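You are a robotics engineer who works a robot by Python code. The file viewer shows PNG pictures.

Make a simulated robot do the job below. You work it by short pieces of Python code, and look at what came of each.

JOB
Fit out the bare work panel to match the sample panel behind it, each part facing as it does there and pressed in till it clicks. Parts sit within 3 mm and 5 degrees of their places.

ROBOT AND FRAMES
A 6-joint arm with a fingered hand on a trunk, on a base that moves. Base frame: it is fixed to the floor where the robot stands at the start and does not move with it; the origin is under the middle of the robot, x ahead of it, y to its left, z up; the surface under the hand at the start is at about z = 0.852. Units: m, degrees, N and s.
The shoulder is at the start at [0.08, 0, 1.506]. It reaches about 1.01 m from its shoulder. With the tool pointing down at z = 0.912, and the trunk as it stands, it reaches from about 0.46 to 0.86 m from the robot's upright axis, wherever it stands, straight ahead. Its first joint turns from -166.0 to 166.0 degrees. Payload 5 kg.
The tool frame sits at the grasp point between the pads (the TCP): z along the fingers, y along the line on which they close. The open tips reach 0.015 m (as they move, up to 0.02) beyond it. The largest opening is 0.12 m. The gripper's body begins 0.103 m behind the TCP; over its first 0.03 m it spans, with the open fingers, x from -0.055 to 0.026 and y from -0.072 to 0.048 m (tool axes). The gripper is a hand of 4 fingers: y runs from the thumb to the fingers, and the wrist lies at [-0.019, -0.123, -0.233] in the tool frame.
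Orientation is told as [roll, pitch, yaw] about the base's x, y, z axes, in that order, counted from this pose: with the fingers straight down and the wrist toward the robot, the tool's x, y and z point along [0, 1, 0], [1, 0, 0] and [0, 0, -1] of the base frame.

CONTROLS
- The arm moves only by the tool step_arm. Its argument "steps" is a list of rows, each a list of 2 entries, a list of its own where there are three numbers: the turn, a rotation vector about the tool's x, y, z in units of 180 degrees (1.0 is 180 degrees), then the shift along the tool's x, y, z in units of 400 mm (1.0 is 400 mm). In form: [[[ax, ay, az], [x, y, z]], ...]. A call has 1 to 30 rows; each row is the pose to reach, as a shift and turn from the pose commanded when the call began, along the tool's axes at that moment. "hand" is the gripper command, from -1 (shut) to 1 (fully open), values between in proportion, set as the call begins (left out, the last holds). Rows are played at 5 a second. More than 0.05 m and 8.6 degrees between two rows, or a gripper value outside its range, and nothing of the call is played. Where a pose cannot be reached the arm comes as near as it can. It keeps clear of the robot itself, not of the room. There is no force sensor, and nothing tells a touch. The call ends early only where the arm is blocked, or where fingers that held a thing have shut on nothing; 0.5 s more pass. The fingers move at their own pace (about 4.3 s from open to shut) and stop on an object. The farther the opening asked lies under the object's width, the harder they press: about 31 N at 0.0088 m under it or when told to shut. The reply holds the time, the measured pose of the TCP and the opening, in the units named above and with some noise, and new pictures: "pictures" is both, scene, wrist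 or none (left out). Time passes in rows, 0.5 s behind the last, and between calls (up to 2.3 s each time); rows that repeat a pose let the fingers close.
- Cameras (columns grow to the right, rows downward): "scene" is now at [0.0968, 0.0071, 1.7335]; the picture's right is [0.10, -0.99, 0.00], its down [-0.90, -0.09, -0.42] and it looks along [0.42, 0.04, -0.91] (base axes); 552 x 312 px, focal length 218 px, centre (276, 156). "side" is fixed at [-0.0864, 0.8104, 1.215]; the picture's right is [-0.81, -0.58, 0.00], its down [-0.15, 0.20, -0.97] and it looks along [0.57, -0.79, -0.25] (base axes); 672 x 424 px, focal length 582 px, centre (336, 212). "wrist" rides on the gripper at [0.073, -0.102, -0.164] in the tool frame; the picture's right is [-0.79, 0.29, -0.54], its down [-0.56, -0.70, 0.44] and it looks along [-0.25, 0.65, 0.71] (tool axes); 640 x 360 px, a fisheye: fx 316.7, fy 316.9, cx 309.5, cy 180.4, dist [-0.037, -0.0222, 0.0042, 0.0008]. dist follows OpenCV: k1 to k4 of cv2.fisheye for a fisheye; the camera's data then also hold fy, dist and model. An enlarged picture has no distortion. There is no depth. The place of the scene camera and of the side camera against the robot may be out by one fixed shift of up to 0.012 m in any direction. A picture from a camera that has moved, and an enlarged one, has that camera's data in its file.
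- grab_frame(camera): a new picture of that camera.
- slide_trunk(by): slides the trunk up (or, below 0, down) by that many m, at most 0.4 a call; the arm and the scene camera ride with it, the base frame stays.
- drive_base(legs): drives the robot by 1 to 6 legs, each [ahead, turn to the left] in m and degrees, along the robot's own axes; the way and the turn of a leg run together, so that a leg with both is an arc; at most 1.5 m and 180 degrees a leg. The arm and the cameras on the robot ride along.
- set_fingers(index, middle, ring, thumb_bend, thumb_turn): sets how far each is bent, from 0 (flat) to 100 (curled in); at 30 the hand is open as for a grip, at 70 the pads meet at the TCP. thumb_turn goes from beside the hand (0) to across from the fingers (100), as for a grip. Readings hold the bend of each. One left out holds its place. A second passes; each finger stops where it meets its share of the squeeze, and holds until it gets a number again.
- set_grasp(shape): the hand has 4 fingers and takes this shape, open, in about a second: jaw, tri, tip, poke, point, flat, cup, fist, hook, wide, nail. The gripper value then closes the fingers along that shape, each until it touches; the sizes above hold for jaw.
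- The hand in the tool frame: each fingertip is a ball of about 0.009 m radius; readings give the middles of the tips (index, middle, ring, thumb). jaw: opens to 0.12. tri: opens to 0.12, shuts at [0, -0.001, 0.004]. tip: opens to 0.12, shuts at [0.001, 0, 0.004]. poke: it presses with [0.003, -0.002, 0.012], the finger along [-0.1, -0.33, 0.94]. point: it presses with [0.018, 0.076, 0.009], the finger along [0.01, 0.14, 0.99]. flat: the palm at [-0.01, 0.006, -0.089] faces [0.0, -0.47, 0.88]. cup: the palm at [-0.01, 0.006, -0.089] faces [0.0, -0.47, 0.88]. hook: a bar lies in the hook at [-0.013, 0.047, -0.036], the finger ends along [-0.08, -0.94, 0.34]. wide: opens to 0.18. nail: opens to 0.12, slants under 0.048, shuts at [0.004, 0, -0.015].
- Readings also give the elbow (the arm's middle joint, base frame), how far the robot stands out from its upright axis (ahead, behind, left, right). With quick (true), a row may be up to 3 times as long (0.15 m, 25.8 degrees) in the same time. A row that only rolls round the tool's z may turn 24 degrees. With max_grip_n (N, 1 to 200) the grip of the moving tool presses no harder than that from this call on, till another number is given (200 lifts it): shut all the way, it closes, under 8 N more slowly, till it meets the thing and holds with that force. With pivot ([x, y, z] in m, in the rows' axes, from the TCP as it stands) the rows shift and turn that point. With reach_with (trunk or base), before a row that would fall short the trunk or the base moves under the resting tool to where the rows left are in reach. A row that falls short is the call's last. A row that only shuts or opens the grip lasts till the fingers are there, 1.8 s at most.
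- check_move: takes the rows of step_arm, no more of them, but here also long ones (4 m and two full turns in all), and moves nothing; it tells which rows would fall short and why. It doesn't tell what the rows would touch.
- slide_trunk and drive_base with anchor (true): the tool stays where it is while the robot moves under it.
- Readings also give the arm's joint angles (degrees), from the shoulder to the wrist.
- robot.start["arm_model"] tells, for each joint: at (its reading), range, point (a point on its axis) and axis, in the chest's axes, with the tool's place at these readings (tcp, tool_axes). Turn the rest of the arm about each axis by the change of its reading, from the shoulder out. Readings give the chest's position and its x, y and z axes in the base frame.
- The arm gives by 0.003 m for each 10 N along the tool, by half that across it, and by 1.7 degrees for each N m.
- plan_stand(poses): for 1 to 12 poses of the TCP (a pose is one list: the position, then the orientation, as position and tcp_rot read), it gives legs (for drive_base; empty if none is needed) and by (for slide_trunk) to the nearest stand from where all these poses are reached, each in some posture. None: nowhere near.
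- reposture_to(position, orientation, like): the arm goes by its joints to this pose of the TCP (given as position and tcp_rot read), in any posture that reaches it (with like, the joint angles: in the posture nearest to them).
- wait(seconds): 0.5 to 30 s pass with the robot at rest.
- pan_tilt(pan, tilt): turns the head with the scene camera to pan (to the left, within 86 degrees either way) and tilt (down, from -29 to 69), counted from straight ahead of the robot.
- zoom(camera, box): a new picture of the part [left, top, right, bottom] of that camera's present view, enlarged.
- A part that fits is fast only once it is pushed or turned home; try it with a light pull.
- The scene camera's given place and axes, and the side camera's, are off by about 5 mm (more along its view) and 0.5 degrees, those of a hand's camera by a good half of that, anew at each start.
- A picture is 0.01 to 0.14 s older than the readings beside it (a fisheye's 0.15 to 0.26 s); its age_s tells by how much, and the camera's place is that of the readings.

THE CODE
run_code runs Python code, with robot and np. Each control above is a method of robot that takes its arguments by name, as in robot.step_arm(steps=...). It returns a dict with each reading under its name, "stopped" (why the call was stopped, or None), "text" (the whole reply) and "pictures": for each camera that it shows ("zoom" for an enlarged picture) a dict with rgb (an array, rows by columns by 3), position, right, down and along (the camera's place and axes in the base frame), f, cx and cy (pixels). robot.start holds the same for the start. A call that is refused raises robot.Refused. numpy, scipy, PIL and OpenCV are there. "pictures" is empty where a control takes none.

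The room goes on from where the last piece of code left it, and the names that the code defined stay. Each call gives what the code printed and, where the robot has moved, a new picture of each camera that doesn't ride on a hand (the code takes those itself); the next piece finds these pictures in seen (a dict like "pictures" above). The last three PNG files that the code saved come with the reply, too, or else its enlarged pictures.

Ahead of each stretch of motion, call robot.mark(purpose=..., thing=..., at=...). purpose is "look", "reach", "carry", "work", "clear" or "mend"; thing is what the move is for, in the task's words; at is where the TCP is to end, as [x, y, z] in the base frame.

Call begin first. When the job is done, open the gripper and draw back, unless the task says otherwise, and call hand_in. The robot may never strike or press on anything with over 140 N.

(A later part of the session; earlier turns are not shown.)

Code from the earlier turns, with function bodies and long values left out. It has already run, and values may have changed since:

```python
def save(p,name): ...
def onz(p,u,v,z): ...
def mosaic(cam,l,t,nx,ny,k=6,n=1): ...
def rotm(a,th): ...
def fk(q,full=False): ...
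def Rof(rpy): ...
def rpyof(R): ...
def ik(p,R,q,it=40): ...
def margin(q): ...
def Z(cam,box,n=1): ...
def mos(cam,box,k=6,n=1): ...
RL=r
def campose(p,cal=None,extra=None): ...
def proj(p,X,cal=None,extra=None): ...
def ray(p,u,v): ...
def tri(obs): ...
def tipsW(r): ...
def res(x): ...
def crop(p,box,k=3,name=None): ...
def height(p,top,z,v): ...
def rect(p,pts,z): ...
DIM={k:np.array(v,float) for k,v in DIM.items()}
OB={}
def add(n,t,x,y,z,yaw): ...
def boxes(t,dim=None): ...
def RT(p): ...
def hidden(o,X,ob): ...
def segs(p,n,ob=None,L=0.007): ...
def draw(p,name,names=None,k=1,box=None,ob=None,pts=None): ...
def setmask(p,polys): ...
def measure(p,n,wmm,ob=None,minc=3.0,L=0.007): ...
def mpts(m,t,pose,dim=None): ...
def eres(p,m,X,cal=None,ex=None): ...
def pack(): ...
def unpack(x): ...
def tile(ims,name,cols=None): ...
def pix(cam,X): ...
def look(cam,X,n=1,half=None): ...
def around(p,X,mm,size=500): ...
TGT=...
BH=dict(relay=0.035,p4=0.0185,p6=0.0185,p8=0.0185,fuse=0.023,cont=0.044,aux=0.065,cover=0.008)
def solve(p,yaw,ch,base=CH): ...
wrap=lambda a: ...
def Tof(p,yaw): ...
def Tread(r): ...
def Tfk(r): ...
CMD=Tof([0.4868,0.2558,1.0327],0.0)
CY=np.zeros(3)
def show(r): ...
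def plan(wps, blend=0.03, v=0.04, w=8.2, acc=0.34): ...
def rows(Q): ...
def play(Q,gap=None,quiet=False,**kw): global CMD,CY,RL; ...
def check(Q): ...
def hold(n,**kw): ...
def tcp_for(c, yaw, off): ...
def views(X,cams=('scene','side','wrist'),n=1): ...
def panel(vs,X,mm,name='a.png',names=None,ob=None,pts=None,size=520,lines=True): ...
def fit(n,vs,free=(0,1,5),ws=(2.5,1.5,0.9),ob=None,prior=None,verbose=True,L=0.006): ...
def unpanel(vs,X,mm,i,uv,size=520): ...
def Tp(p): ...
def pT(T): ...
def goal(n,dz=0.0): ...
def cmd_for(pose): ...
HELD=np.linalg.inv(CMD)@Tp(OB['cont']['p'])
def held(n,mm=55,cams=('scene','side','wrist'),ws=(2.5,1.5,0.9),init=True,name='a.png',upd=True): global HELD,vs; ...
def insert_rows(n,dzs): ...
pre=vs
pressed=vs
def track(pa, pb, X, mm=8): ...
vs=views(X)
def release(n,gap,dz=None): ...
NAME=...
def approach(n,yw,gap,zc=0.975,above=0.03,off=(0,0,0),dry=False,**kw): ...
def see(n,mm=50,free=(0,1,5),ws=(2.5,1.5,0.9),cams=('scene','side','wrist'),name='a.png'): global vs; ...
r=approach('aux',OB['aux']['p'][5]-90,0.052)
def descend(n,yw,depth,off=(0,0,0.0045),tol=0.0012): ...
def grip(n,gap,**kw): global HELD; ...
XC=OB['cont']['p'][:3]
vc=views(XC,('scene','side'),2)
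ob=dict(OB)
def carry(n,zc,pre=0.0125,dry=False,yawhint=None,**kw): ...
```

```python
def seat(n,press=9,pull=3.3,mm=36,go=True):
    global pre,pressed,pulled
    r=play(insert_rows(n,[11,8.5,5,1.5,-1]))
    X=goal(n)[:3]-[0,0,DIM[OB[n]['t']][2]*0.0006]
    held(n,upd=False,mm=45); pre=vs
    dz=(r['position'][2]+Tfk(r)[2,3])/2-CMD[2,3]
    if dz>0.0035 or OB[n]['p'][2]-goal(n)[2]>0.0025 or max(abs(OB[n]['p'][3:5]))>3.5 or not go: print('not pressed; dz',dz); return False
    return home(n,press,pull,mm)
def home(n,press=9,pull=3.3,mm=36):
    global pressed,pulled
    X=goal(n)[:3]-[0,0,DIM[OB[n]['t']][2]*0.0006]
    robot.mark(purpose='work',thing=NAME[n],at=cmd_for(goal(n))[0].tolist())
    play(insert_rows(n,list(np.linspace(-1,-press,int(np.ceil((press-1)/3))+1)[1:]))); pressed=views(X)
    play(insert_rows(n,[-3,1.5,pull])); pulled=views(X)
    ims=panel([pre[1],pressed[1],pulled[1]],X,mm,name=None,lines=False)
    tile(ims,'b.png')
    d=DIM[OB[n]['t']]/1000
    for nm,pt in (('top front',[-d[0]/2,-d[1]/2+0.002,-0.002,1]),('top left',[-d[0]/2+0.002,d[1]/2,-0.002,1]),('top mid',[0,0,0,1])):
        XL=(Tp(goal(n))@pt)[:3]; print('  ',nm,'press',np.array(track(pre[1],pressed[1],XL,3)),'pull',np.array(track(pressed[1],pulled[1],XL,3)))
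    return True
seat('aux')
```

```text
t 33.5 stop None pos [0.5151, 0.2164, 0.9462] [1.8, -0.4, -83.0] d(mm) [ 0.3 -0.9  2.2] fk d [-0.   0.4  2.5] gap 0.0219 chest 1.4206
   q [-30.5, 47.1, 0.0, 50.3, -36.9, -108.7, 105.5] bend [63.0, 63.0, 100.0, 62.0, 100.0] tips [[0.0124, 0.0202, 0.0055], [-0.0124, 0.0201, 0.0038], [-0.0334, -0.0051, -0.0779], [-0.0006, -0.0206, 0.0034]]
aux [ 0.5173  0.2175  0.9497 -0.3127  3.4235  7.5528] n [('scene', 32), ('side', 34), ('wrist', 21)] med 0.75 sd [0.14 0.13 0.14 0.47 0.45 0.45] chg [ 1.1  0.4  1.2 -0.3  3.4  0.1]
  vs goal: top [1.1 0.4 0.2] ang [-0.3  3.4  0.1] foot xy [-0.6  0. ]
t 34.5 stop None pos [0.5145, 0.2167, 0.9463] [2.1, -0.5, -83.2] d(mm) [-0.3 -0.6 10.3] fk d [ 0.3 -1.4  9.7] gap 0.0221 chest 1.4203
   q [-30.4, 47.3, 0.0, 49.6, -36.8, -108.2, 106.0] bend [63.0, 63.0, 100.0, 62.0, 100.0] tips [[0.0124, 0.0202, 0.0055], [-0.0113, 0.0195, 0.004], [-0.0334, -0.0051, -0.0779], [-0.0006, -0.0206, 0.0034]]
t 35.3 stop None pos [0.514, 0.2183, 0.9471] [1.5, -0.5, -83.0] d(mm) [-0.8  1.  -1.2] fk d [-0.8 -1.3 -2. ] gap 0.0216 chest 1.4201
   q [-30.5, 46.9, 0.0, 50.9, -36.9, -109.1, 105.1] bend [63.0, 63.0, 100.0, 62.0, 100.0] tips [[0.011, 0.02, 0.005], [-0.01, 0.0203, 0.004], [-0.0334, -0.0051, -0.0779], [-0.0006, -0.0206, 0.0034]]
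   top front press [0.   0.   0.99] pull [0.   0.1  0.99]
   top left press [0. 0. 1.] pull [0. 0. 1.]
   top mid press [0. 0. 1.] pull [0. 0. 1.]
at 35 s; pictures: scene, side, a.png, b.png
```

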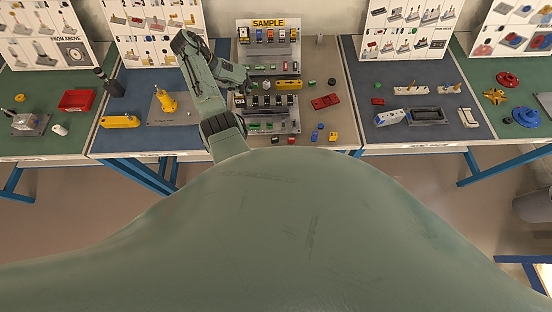

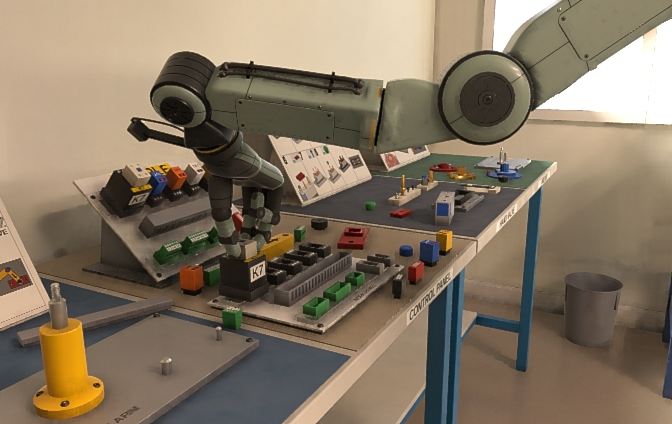

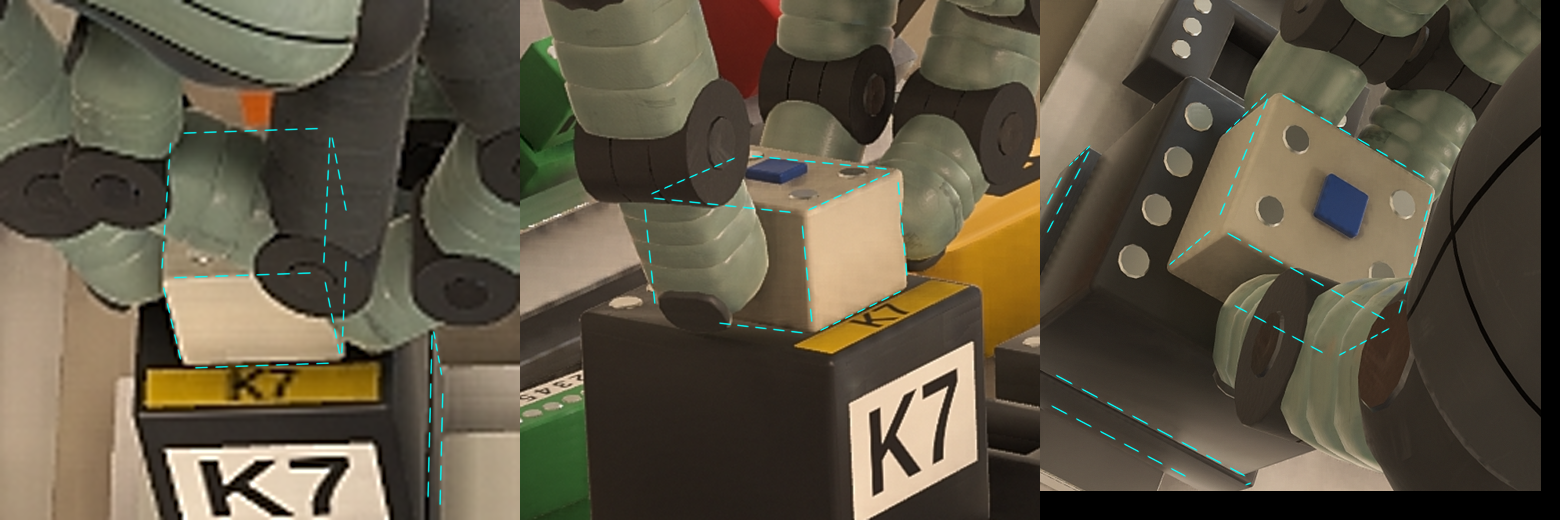

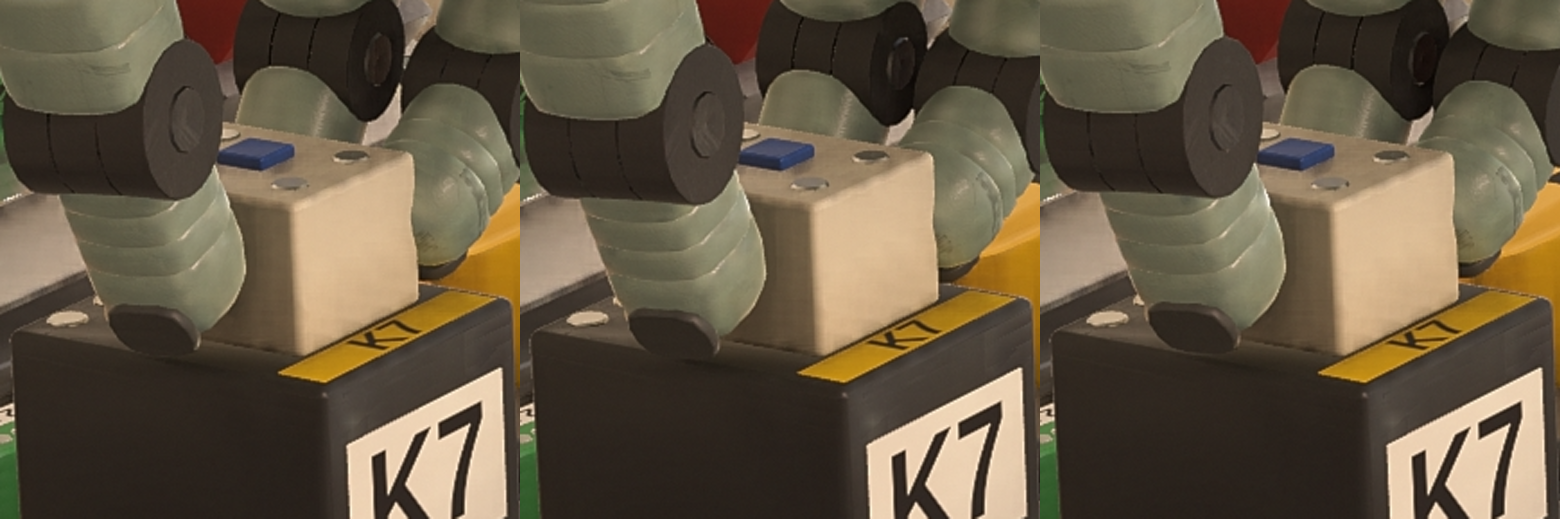

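```python
OB['aux']['p']=goal('aux')
def capsules(r):
    T=CMD.copy(); T[:3,3]=(np.array(r['position'])+Tfk(r)[:3,3])/2; C=[]
    for i,t in enumerate(np.array(r['fingertips'])):
        if i==3: ch=[t,t+[0,-0.009,-0.019],t+[0,-0.012,-0.055]]; C+=[(ch[0],ch[1],0.0108),(ch[1],ch[2],0.0135),(ch[2],np.array([0,-0.045,-0.11]),0.017)]
        elif t[2]>-0.03: ch=[t,t+[0,0.008,-0.016],t+[0,0.011,-0.045]]; C+=[(ch[0],ch[1],0.0098),(ch[1],ch[2],0.012),(ch[2],np.array([t[0],0.028,-0.088]),0.013)]
        else: C+=[(t,np.array([t[0],-0.003,-0.048]),0.011),(np.array([t[0],-0.003,-0.048]),np.array([t[0],0.027,-0.044]),0.012),(np.array([t[0],0.027,-0.044]),np.array([t[0],0.028,-0.088]),0.013)]
    C+=[(np.array([-0.012,0.02,-0.10]),np.array([-0.017,-0.05,-0.14]),0.04)]
    return [(T[:3,:3]@a+T[:3,3],T[:3,:3]@b+T[:3,3],rad) for a,b,rad in C]
def caphid(o,X,C):
    h=np.zeros(len(X),bool); d=X-o; L=np.linalg.norm(d,axis=1); d=d/L[:,None]
    for a,b,rad in C:
        for c in np.linspace(a,b,8):
            t=np.minimum(d@(c-o),L); h|=np.linalg.norm(o+d*t[:,None]-c,axis=1)<rad
    return h
_segs=segs
def segs(p,n,ob=None,L=0.007):
    S=_segs(p,n,ob,L)
    if 'caps' not in p or not S: return S
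    O=(ob or OB)[n]; X=mpts(np.array([np.r_[s_[0],s_[1]] for s_ in S]),O['t'],O['p'])
    h=caphid(campose(p)[1],X,p['caps']); return [s_ for s_,hh in zip(S,h) if not hh]
def views(X,cams=('scene','side','wrist'),n=1):
    out=[look(c,X,n) for c in cams]; C=capsules(RL)
    for p in out: p['caps']=C
    return out
release('aux',0.038)
r=approach('white',OB['white']['p'][5]-90,0.036,zc=0.988)
see('white')
```

```text
check: 21 rows; every row is in reach
fingertips at the last pose, as now bent (base frame): [[0.624, 0.146, 0.92], [0.643, 0.135, 0.921], [0.641, 0.092, 0.991], [0.602, 0.093, 0.921]]
t 41.5 stop None pos [0.6174, 0.1169, 0.9249] [-0.1, 0.1, 56.3] d(mm) [-0.5 -0.6  0.2] fk d [-0.6 -1.5  1.2] gap 0.0353 chest 1.4216
   q [-0.3, 47.2, 0.0, 46.9, 31.2, -73.8, -59.4] bend [58.0, 58.0, 95.0, 58.0, 100.0] tips [[0.011, 0.0265, 0.0054], [-0.0108, 0.0267, 0.0049], [-0.0331, -0.0073, -0.0657], [-0.0002, -0.0283, 0.0042]]
white [  0.618    0.1174   0.8947   0.       0.     147.0747] n [('scene', 47), ('wrist', 29)] med 0.68 sd [0.11 0.09 0.58] chg [ 0.1 -0.1  0.   0.   0.   0.6]
  tips in part frame (mm) [[10.9, -25.8, 24.7], [-10.9, -25.8, 25.3], [0.4, 29.1, 26.1]]
at 42 s; pictures: scene, side, a.png
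```

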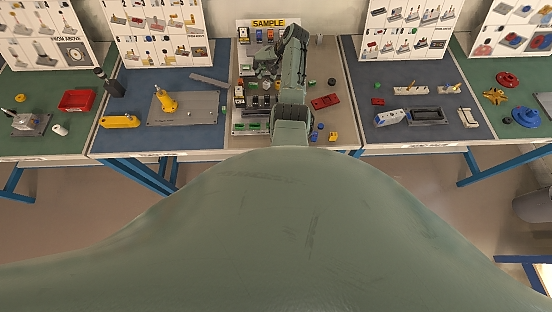

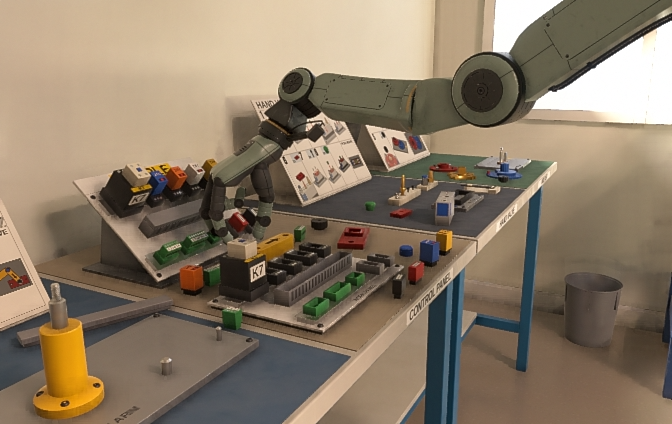

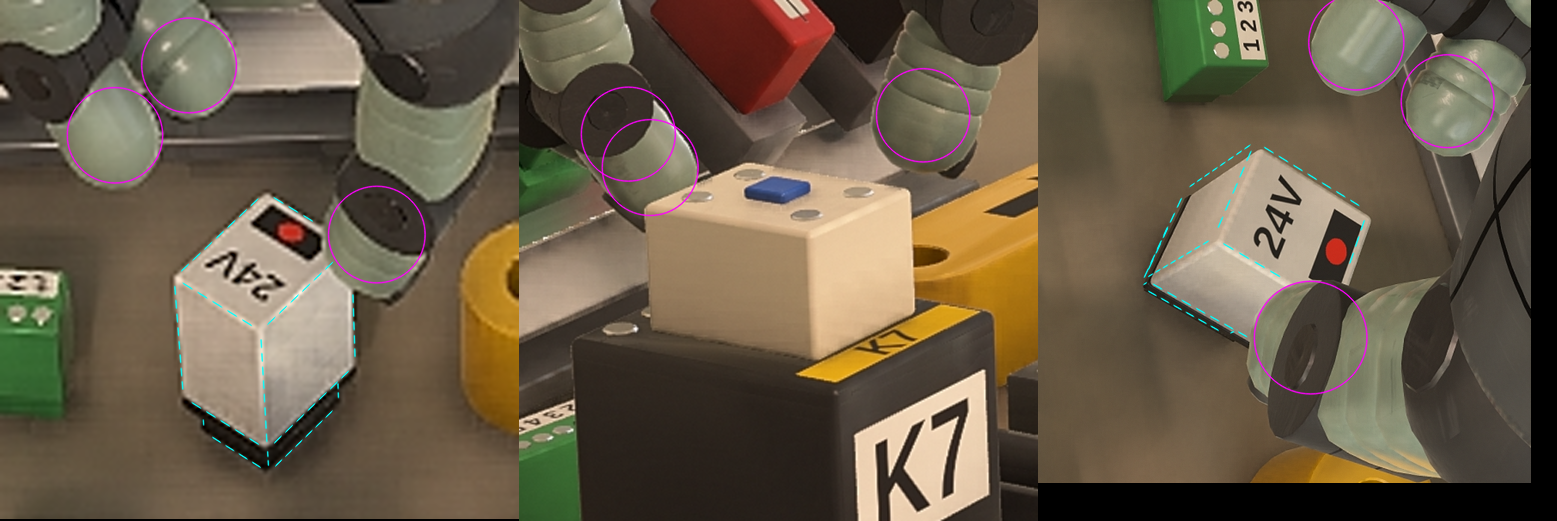

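```python
def descend(n,yw,depth,off=(0,0,0.0045),tol=0.0012):
    O=OB[n]['p'].copy(); g=tcp_for([O[0],O[1],O[2]-depth],yw,off); p=CMD[:3,3]
    robot.mark(purpose='reach',thing=NAME[n],at=g.tolist())
    play(plan([([g[0],g[1],max(p[2]-0.008,O[2]+0.021)],yw),(g,yw)],blend=0.008,v=0.022))
    see(n,ws=(1.5,0.9),mm=42)
    return np.linalg.norm(OB[n]['p'][:2]-O[:2])<tol and share(n)>0.55
def share(n):
    ms=[(p,m) for p in vs if p['cam']!='wrist' for m in [measure(p,n,0.9)] if len(m)]
    if not ms: return 0
    e=np.concatenate([eres(p,m,mpts(m,OB[n]['t'],OB[n]['p'])) for p,m in ms]); tot=sum(len(segs(p,n)) for p,m in ms)
    good=(abs(e)<1.5).sum()/max(tot,1); print('  inlier share',round(good,2),tot); return good
print(descend('white',56.6,0.0065,off=(0.0,-0.0005,0.0045)))
```

```text
t 42.7 stop None pos [0.6186, 0.1164, 0.8945] [0.0, 0.1, 56.8] d(mm) [ 0.3 -1.5  1.8] fk d [-0.1 -1.5  1.9] gap 0.0353 chest 1.4216
   q [-0.3, 48.6, 0.0, 38.9, 32.5, -68.5, -63.5] bend [58.0, 58.0, 95.0, 58.0, 100.0] tips [[0.011, 0.0265, 0.0054], [-0.0108, 0.0267, 0.0049], [-0.0331, -0.0073, -0.0657], [-0.0002, -0.0283, 0.0042]]
white [  0.6182   0.1173   0.8947   0.       0.     146.4369] n [('scene', 45), ('wrist', 38)] med 0.56 sd [0.12 0.1  0.54] chg [ 0.2 -0.1  0.   0.   0.  -0.6]
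  tips in part frame (mm) [[10.3, -25.9, -5.6], [-11.5, -26.2, -5.1], [-1.2, 28.9, -4.3]]
  inlier share 0.89 38
True
at 43 s; pictures: scene, side, a.png
```

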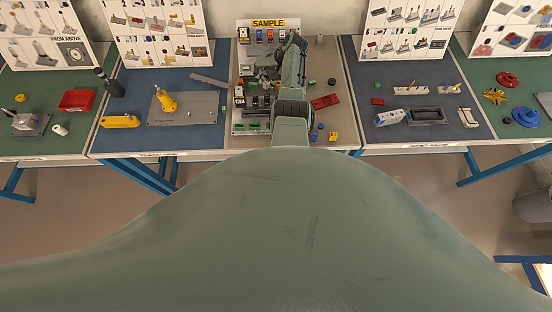

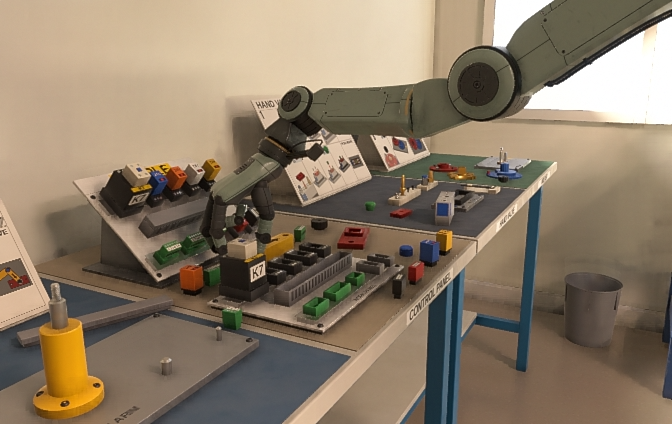

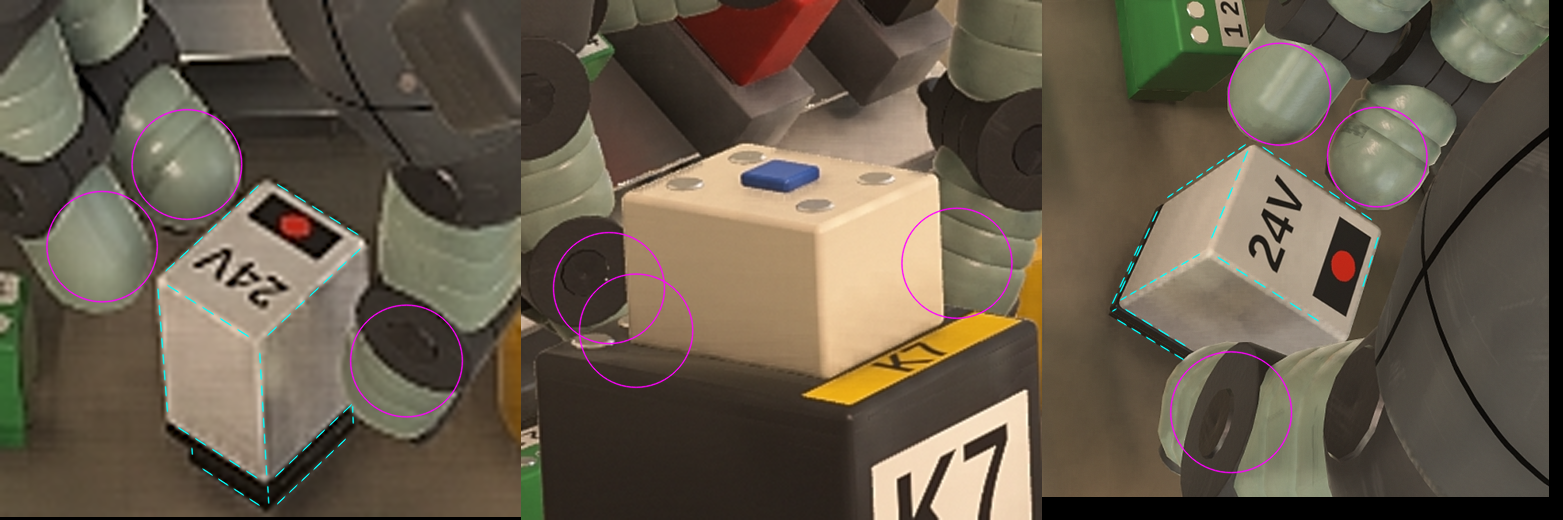

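```python
grip('white',0.008)
carry('white',0.955,dry=True)
```

```text
t 44.0 stop None pos [0.6182, 0.117, 0.8917] [0.0, 0.1, 56.8] d(mm) [-0.1 -0.9 -1. ] fk d [-1.  -1.2  0.3] gap 0.0164 chest 1.4216
   q [-0.3, 48.5, 0.0, 38.8, 32.6, -68.4, -63.6] bend [65.0, 65.0, 99.0, 64.0, 100.0] tips [[0.0115, 0.0156, 0.0055], [-0.0108, 0.017, 0.0036], [-0.0328, -0.008, -0.0719], [-0.0007, -0.0179, 0.0028]]
white [  0.6219   0.1173   0.8906   0.8008  -0.7822 149.0879] n [('scene', 31), ('wrist', 23)] med 0.33 sd [0.82 0.26 0.93 0.46 0.35 0.72] chg [ 3.7  0.  -4.   0.8 -0.8  2.7]
  tips in part frame (mm) [[13.8, -13.9, -4.5], [-8.5, -14.4, -2.3], [3.0, 20.1, -2.0]]
check: 21 rows; every row is in reach
fingertips at the last pose, as now bent (base frame): [[0.554, 0.042, 0.93], [0.531, 0.039, 0.931], [0.507, 0.062, 1.007], [0.539, 0.075, 0.932]]
at 44 s; pictures: scene, side, a.png
```

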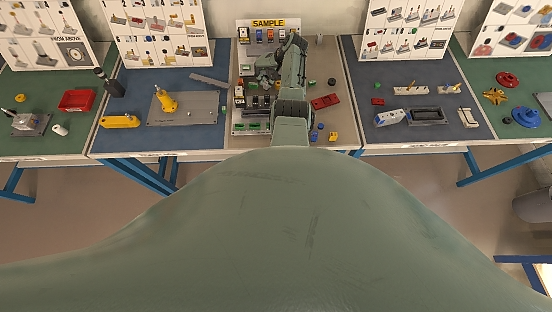

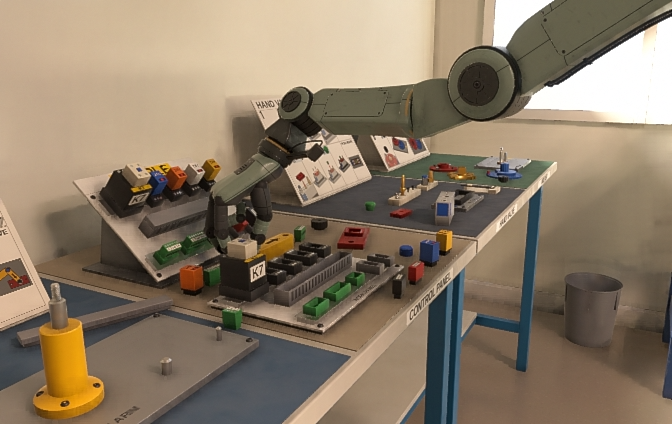

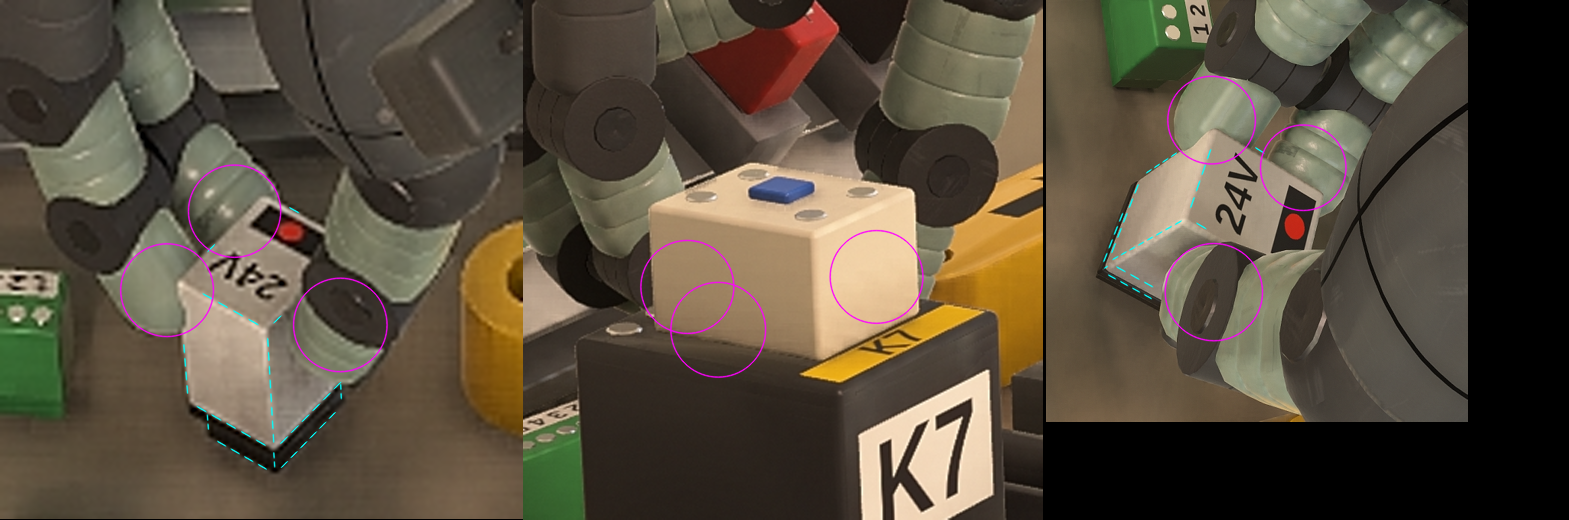

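```python
OB['white']['p']=np.array([0.6182,0.1173,0.8947,0,0,147.]); fit('white',vs)
HELD=np.linalg.inv(CMD)@Tp(OB['white']['p'])
def grip(n,gap,**kw):
    global HELD
    hold(1,gap=gap,**kw); see(n,mm=42)
    HELD=np.linalg.inv(CMD)@Tp(OB[n]['p'])
if carry('white',0.953,pre=0.013): held('white',mm=45)
```

```text
white [  0.618    0.1166   0.8947   0.       0.     149.1277] n [('scene', 34), ('wrist', 18)] med 0.67 sd [0.16 0.12 0.83] chg [-0.2 -0.7  0.   0.   0.   2.1]
check: 21 rows; every row is in reach
fingertips at the last pose, as now bent (base frame): [[0.552, 0.039, 0.926], [0.529, 0.036, 0.927], [0.505, 0.059, 1.003], [0.537, 0.072, 0.928]]
t 48.6 stop None pos [0.538, 0.0534, 0.9313] [-0.2, 0.0, -85.0] d(mm) [-0.5 -0.8  0.5] fk d [-0.5 -1.3  0.8] gap 0.0158 chest 1.4216
   q [-15.9, 40.4, 0.0, 60.8, -37.8, -105.6, 91.9] bend [65.0, 65.0, 100.0, 64.0, 100.0] tips [[0.0111, 0.0168, 0.0057], [-0.0125, 0.0175, 0.0048], [-0.0329, -0.0052, -0.0767], [-0.0007, -0.0179, 0.0028]]
white [0.5394 0.0541 0.9327 0.394  0.7672 4.9022] n [('scene', 25), ('side', 41), ('wrist', 21)] med 0.52 sd [0.17 0.24 0.09 0.42 0.34 0.46] chg [ 1.5 -1.2 -0.2  0.4  0.8 -2.6]
  vs goal: top [ 1.5 -1.2 12.8] ang [ 0.4  0.8 -2.6] foot xy [ 0.9 -1. ]
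at 49 s; pictures: scene, side, a.png
```

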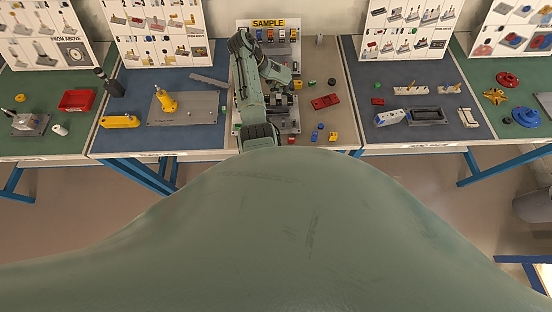

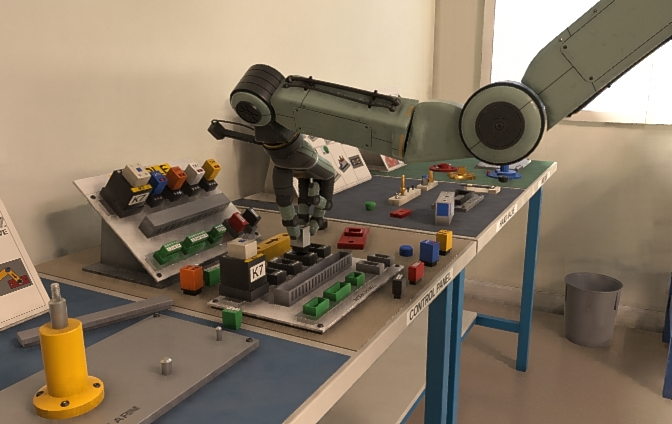

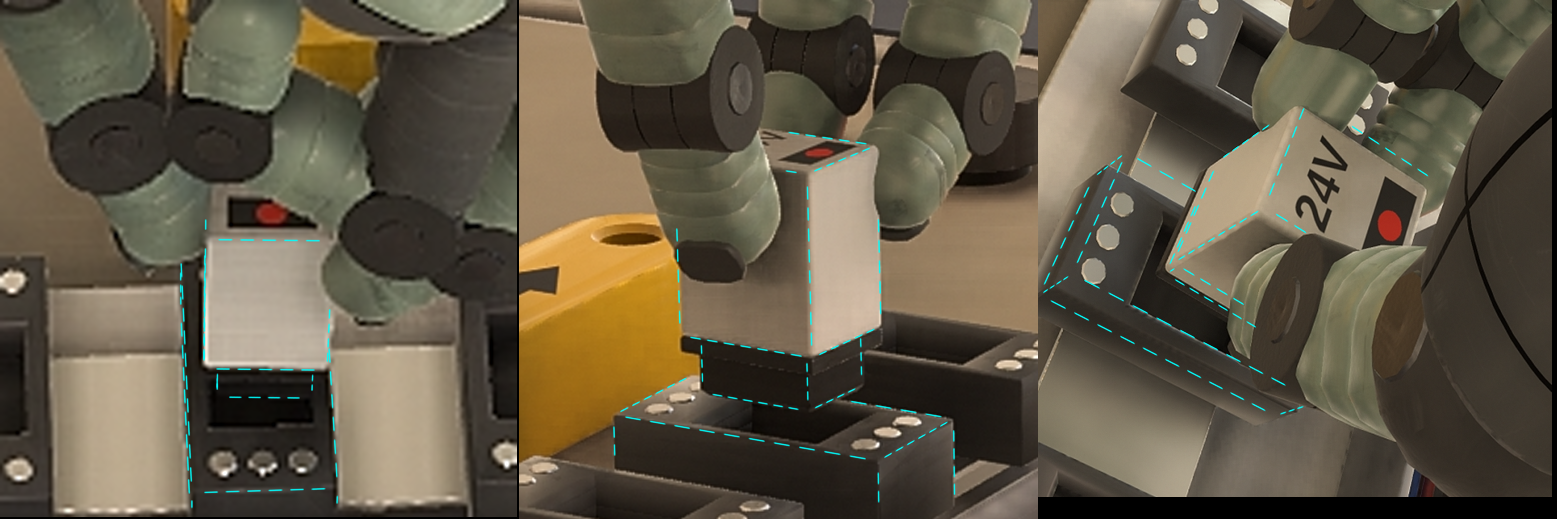

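```python
seat('white',pull=3.5)
```

```text
t 49.9 stop None pos [0.5372, 0.0554, 0.9233] [1.1, -0.5, -82.4] d(mm) [0.2 0.  6.3] fk d [ 0.2 -1.9  4.9] gap 0.0158 chest 1.4208
   q [-16.3, 38.4, 0.0, 62.6, -38.3, -103.3, 90.8] bend [65.0, 65.0, 100.0, 64.0, 100.0] tips [[0.0115, 0.0159, 0.0051], [-0.0125, 0.0175, 0.0048], [-0.0329, -0.0052, -0.0767], [-0.0007, -0.0179, 0.0028]]
white [ 0.5369  0.0564  0.9182 -2.486  -1.9786  7.7634] n [('scene', 13), ('side', 24), ('wrist', 15)] med 0.34 sd [0.23 0.22 0.17 0.65 0.63 0.46] chg [-1.   1.  -0.6 -2.5 -2.   0.3]
  vs goal: top [-1.   1.  -1.6] ang [-2.5 -2.   0.3] foot xy [ 0.7 -0.7]
not pressed; dz 0.005586593031119524
at 50 s; pictures: scene, side, a.png
```

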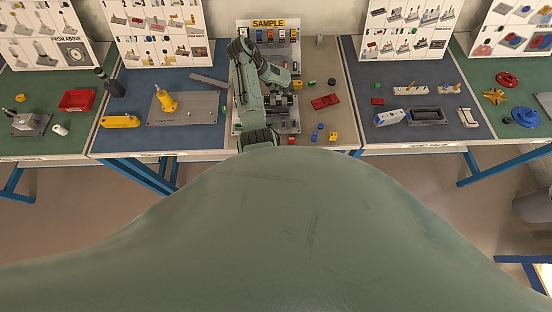

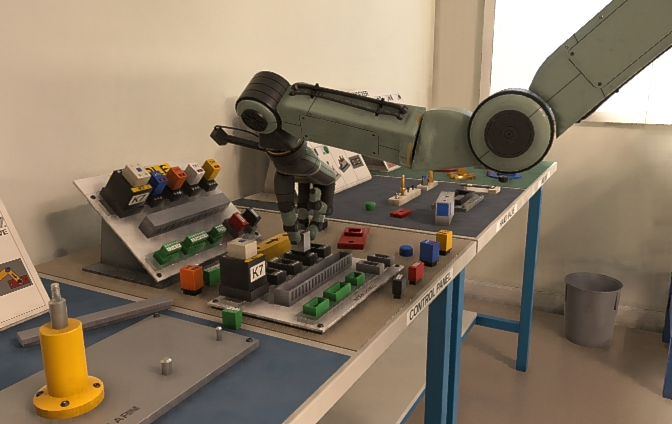

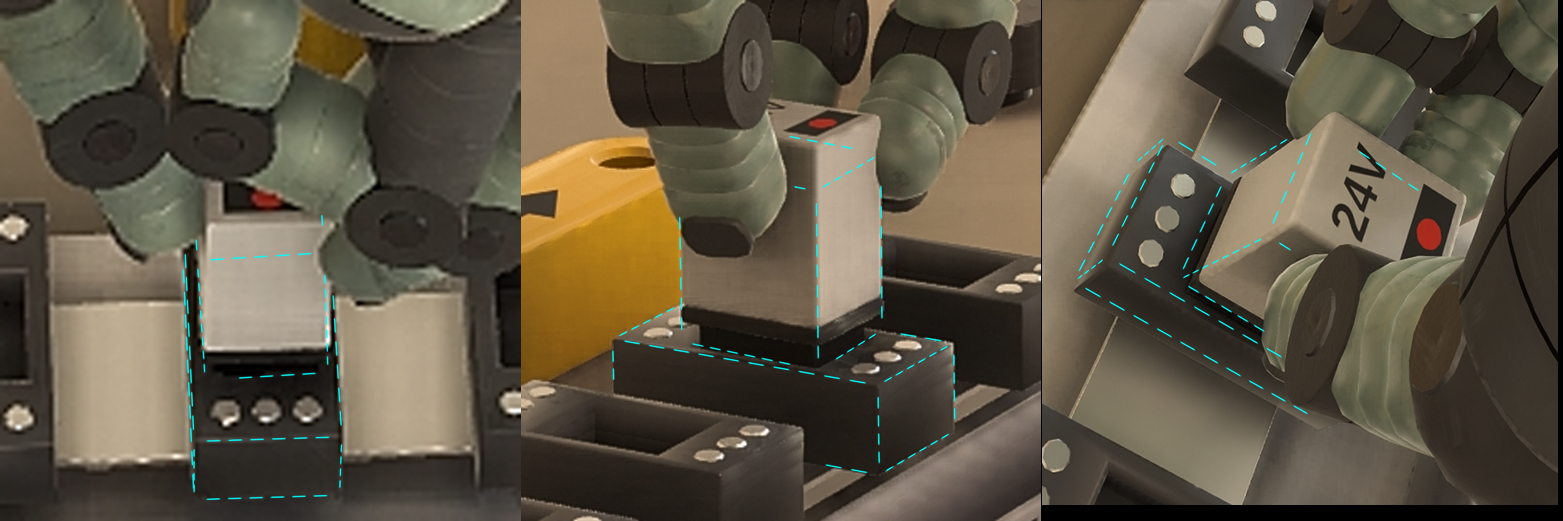

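```python
OB['white']['p']=goal('white',0.0045)
X=OB['white']['p'][:3]-[0,0,0.022]; vs=views(X,n=3); vs[2]['w']=0.4
for p in vs: p.pop('caps')
fit('white',vs,free=range(6),prior=[0.01,0.01,0.01,3,3,5]); print(((OB['white']['p']-goal('white'))*[1000,1000,1000,1,1,1]).round(1))
panel(vs,X,34,names=['white','rs3'],size=600)
panel(vs,OB['rs3']['p'][:3],24,name='b.png',size=600,lines=False)
panel([vs[0],vs[1],look('wrist',OB['rs2']['p'][:3])],OB['rs2']['p'][:3],24,name='c.png',size=600,lines=False);
```

```text
white [ 0.5374  0.0559  0.9252 -0.2732  0.1743  7.4082] n [('scene', 39), ('side', 38), ('wrist', 31)] med 0.61 sd [0.15 0.18 0.09 0.49 0.37 0.44] chg [-0.5  0.6  0.8 -0.3  0.2 -0.1]
[-0.5  0.6  5.3 -0.3  0.2 -0.1]
at 50 s; pictures: a.png, b.png, c.png
```

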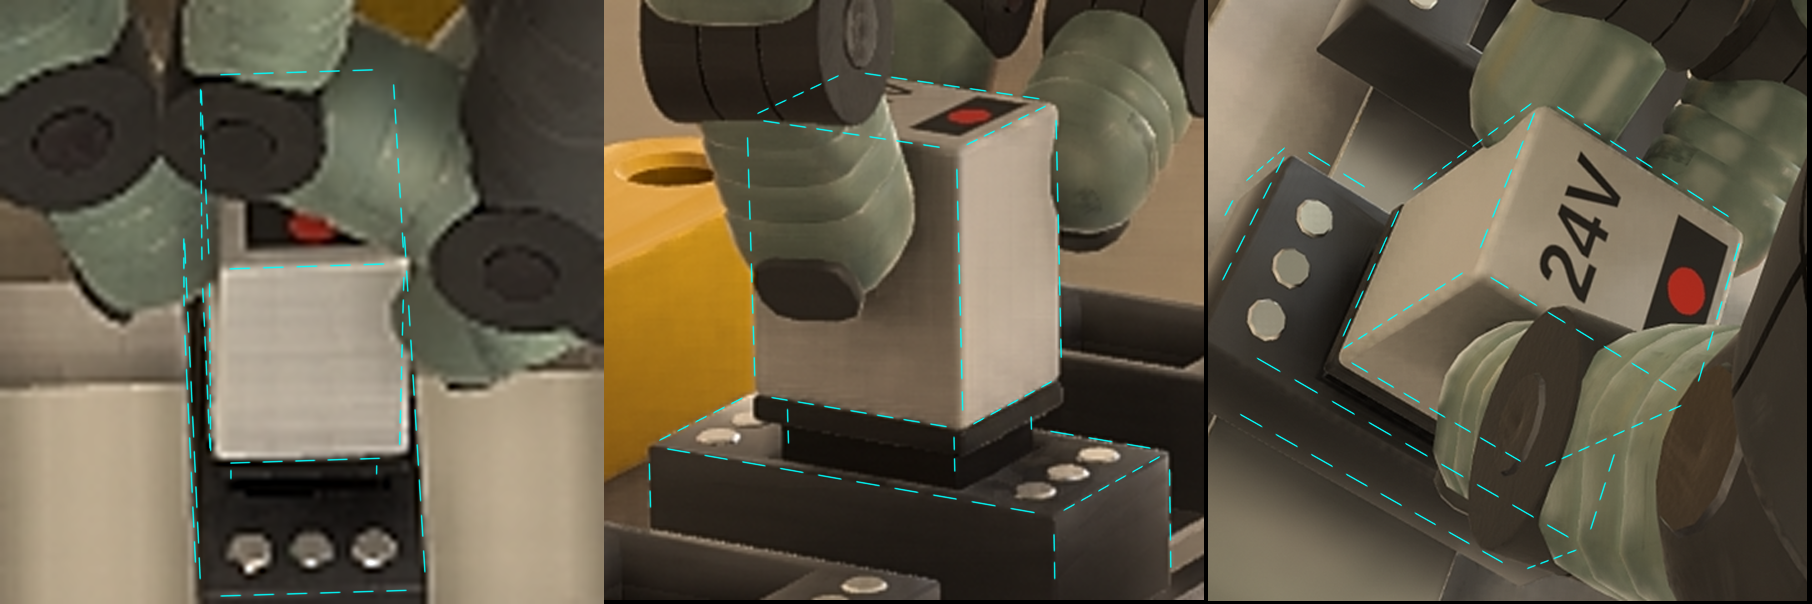

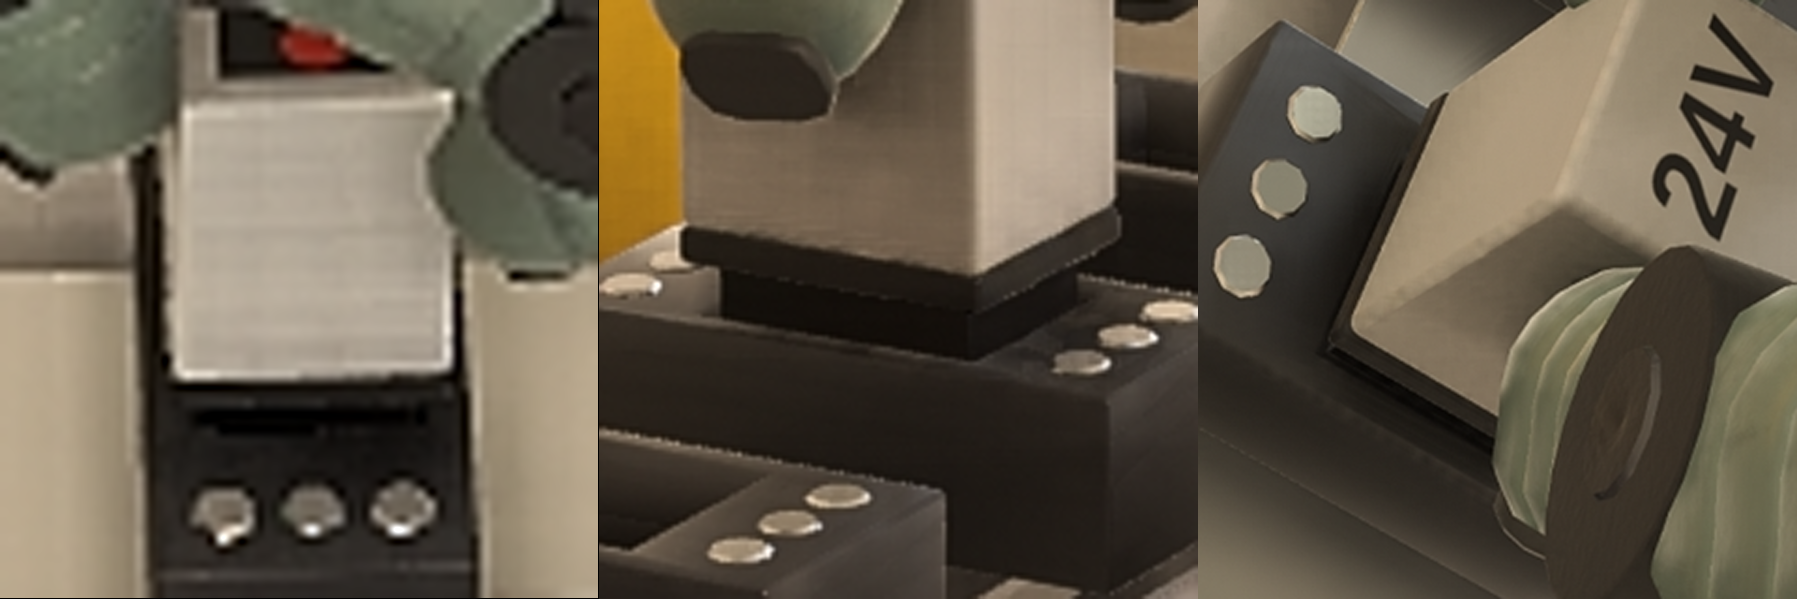

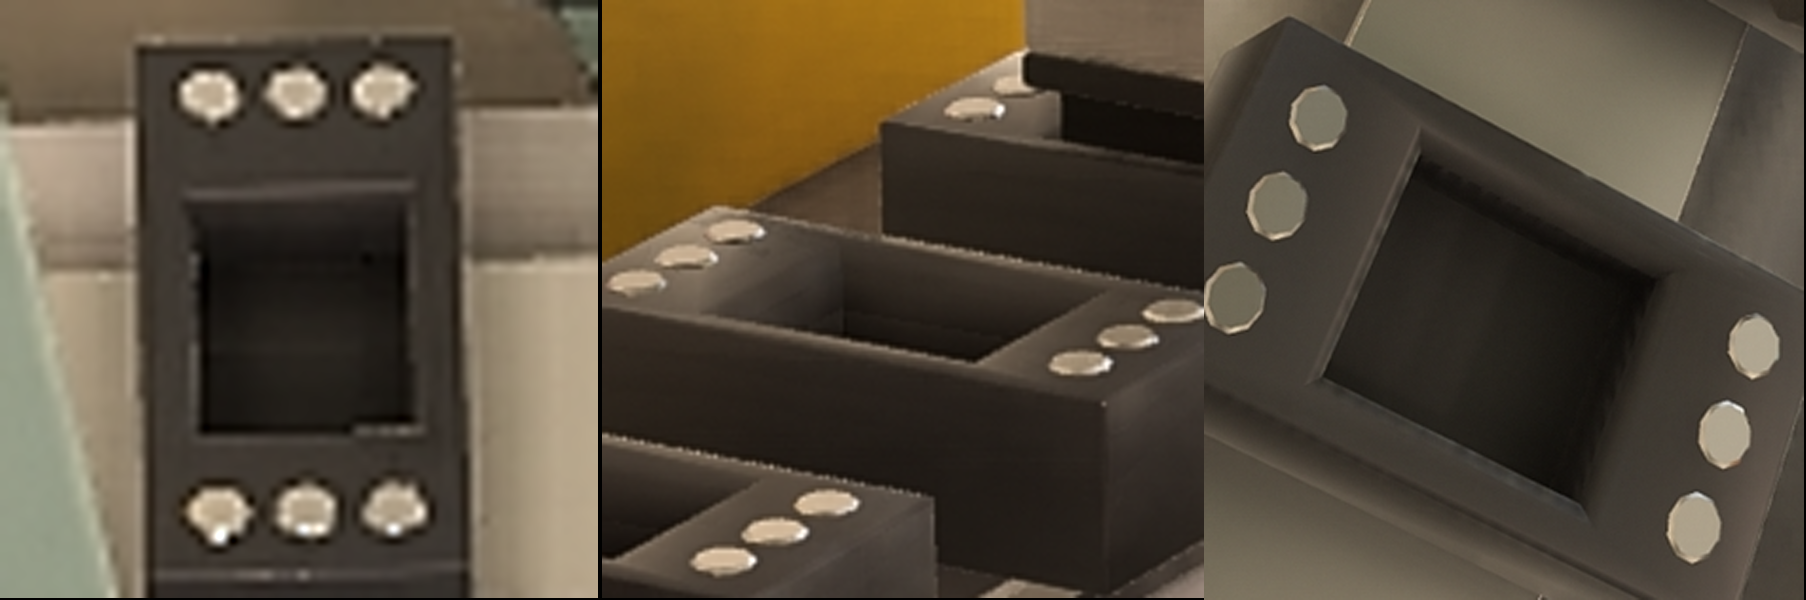

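```python
def held(n,mm=55,cams=('scene','side','wrist'),ws=(2.5,1.5,0.9),init=True,name='a.png',upd=True,tp=1.5):
    global vs,HELD
    if init:
        OB[n]['p']=pT(CMD@HELD)
        dz=(RL['position'][2]+Tfk(RL)[2,3])/2-CMD[2,3]
        if not upd: OB[n]['p'][2]+=dz
    X=OB[n]['p'][:3]-[0,0,DIM[OB[n]['t']][2]*0.0006]; vs=views(X,cams)
    for p in vs:
        if p['cam']=='wrist': p['w']=0.4
    fit(n,vs,free=range(6),ws=ws,prior=[0.005,0.005,0.002,tp,tp,5])
    d=OB[n]['p']-goal(n); d[5]=wrap(d[5]); dd=DIM[OB[n]['t']]; ft=(Tp(OB[n]['p'])@[0,0,-(dd[2]+dd[5])/1000,1])[:2]-goal(n)[:2]
    print('  vs goal: top',(d[:3]*1000).round(1),'ang',d[3:].round(1),'foot xy',(ft*1000).round(1))
    if upd: HELD=np.linalg.inv(CMD)@Tp(OB[n]['p'])
    panel(vs,X,mm,names=[n,TGT[n]],name=name)
pre=vs
robot.mark(purpose='work',thing=NAME['white'],at=cmd_for(goal('white'))[0].tolist())
r=play(insert_rows('white',[-3.5,-6]))
held('white',upd=False,mm=40)
```

```text
t 50.6 stop None pos [0.5377, 0.0559, 0.9184] [1.1, -0.5, -82.4] d(mm) [0.7 0.5 6.4] fk d [ 1.2 -1.   6.4] gap 0.0162 chest 1.4207
   q [-16.4, 38.4, 0.0, 62.0, -38.3, -102.7, 91.3] bend [65.0, 65.0, 100.0, 64.0, 100.0] tips [[0.0115, 0.0159, 0.0051], [-0.0125, 0.0175, 0.0048], [-0.0329, -0.0052, -0.0767], [-0.0007, -0.0179, 0.0028]]
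white [0.538  0.0555 0.9207 0.0453 0.423  7.8692] n [('scene', 22), ('side', 29), ('wrist', 14)] med 0.35 sd [0.17 0.25 0.1  0.47 0.34 0.43] chg [0.1 0.2 0.5 0.  0.4 0.4]
  vs goal: top [0.1 0.2 0.9] ang [0.  0.4 0.4] foot xy [-0.2  0.1]
at 51 s; pictures: scene, side, a.png
```

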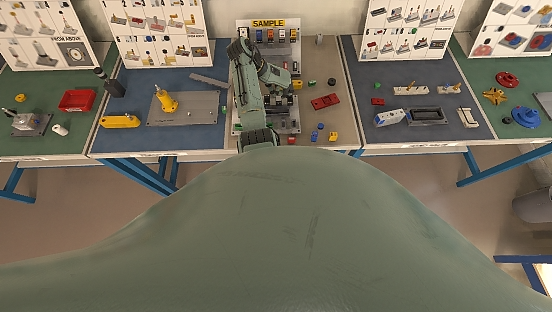

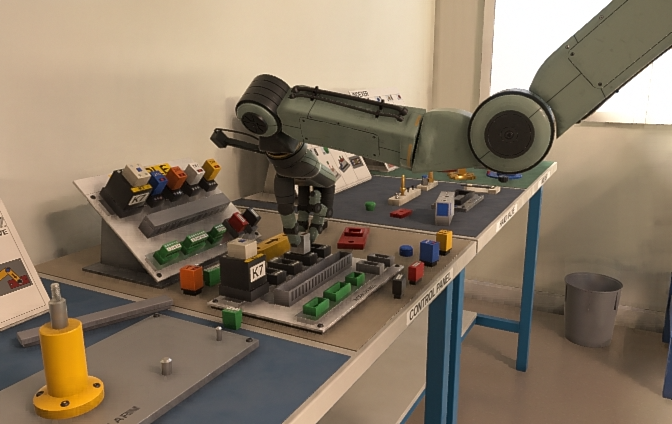

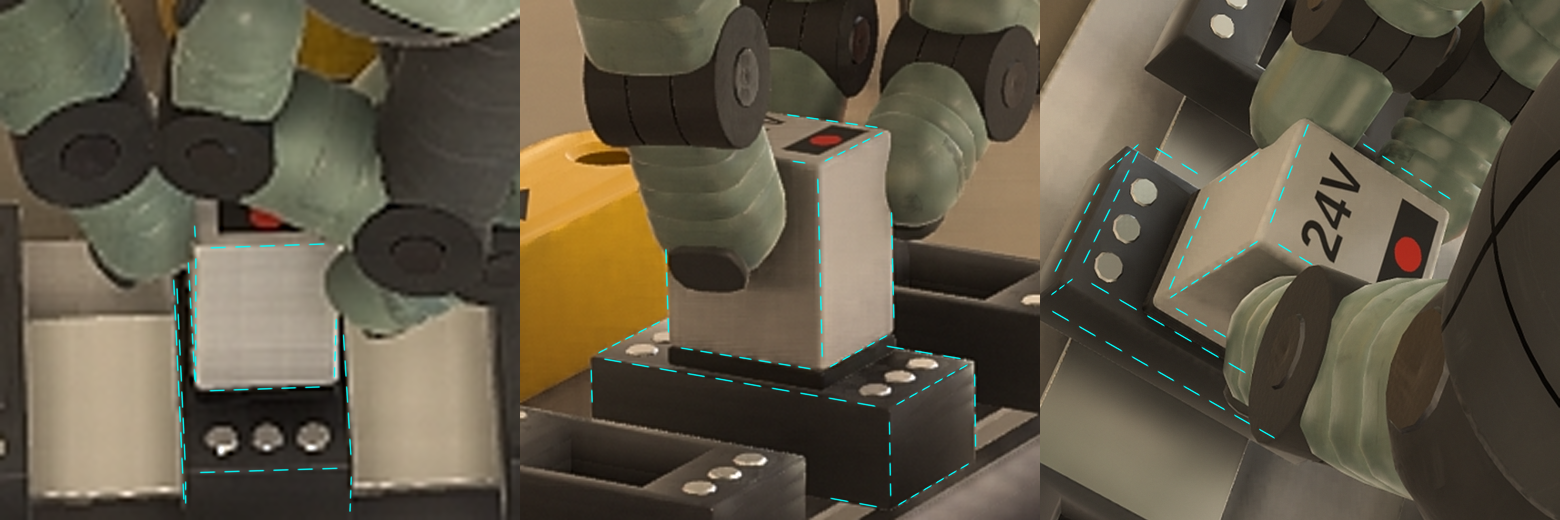

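```python
pre=vs
def home(n,press=(-4,-7,-10),pull=3.3,mm=36):
    global pressed,pulled
    X=goal(n)[:3]-[0,0,DIM[OB[n]['t']][2]*0.0006]
    robot.mark(purpose='work',thing=NAME[n],at=cmd_for(goal(n))[0].tolist())
    play(insert_rows(n,press)); pressed=views(X)
    play(insert_rows(n,[press[-1]/2,1.0,pull])); pulled=views(X)
    ims=panel([pre[1],pressed[1],pulled[1]],X,mm,name=None,lines=False)
    tile(ims,'b.png')
    d=DIM[OB[n]['t']]/1000
    for nm,pt in (('top front',[-d[0]/2,-d[1]/2+0.002,-0.002,1]),('top left',[-d[0]/2+0.002,d[1]/2,-0.002,1]),('low left',[-d[0]/2,d[1]/2,-d[2]+0.001,1]),('top mid',[0,0,0,1])):
        XL=(Tp(goal(n))@pt)[:3]; print('  ',nm,'press',np.array(track(pre[1],pressed[1],XL,3)),'pull',np.array(track(pressed[1],pulled[1],XL,3)))
    return True
BH['relay']=0.0358
home('white',press=(-9.5,-11.5))
```

```text
t 51.2 stop None pos [0.5378, 0.056, 0.9181] [1.3, -0.6, -82.5] d(mm) [ 0.8  0.6 10.8] fk d [ 0.1 -0.1 10.7] gap 0.0165 chest 1.4213
   q [-16.4, 38.4, 0.0, 61.7, -38.3, -102.4, 91.6] bend [65.0, 66.0, 100.0, 64.0, 100.0] tips [[0.0115, 0.0159, 0.0051], [-0.0125, 0.0175, 0.0048], [-0.0329, -0.0052, -0.0767], [-0.0007, -0.0179, 0.0028]]
t 52.1 stop None pos [0.5371, 0.0545, 0.9193] [0.6, -0.4, -82.5] d(mm) [ 0.1 -0.9 -2.8] fk d [-0.1  0.3 -2.9] gap 0.0158 chest 1.4199
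   q [-16.4, 38.4, 0.0, 62.5, -38.3, -103.4, 90.8] bend [65.0, 65.0, 100.0, 64.0, 100.0] tips [[0.0115, 0.0159, 0.0051], [-0.0125, 0.0175, 0.0048], [-0.0329, -0.0052, -0.0767], [-0.0007, -0.0179, 0.0028]]
   top front press [-0.1   0.    0.98] pull [0.3  0.   0.99]
   top left press [-0.2   0.    0.99] pull [0.3  0.   0.99]
   low left press [ 0.1  -0.1   0.99] pull [0.   0.   0.99]
   top mid press [-0.1   0.1   0.94] pull [ 0.5  -0.1   0.77]
at 52 s; pictures: scene, side, b.png
```

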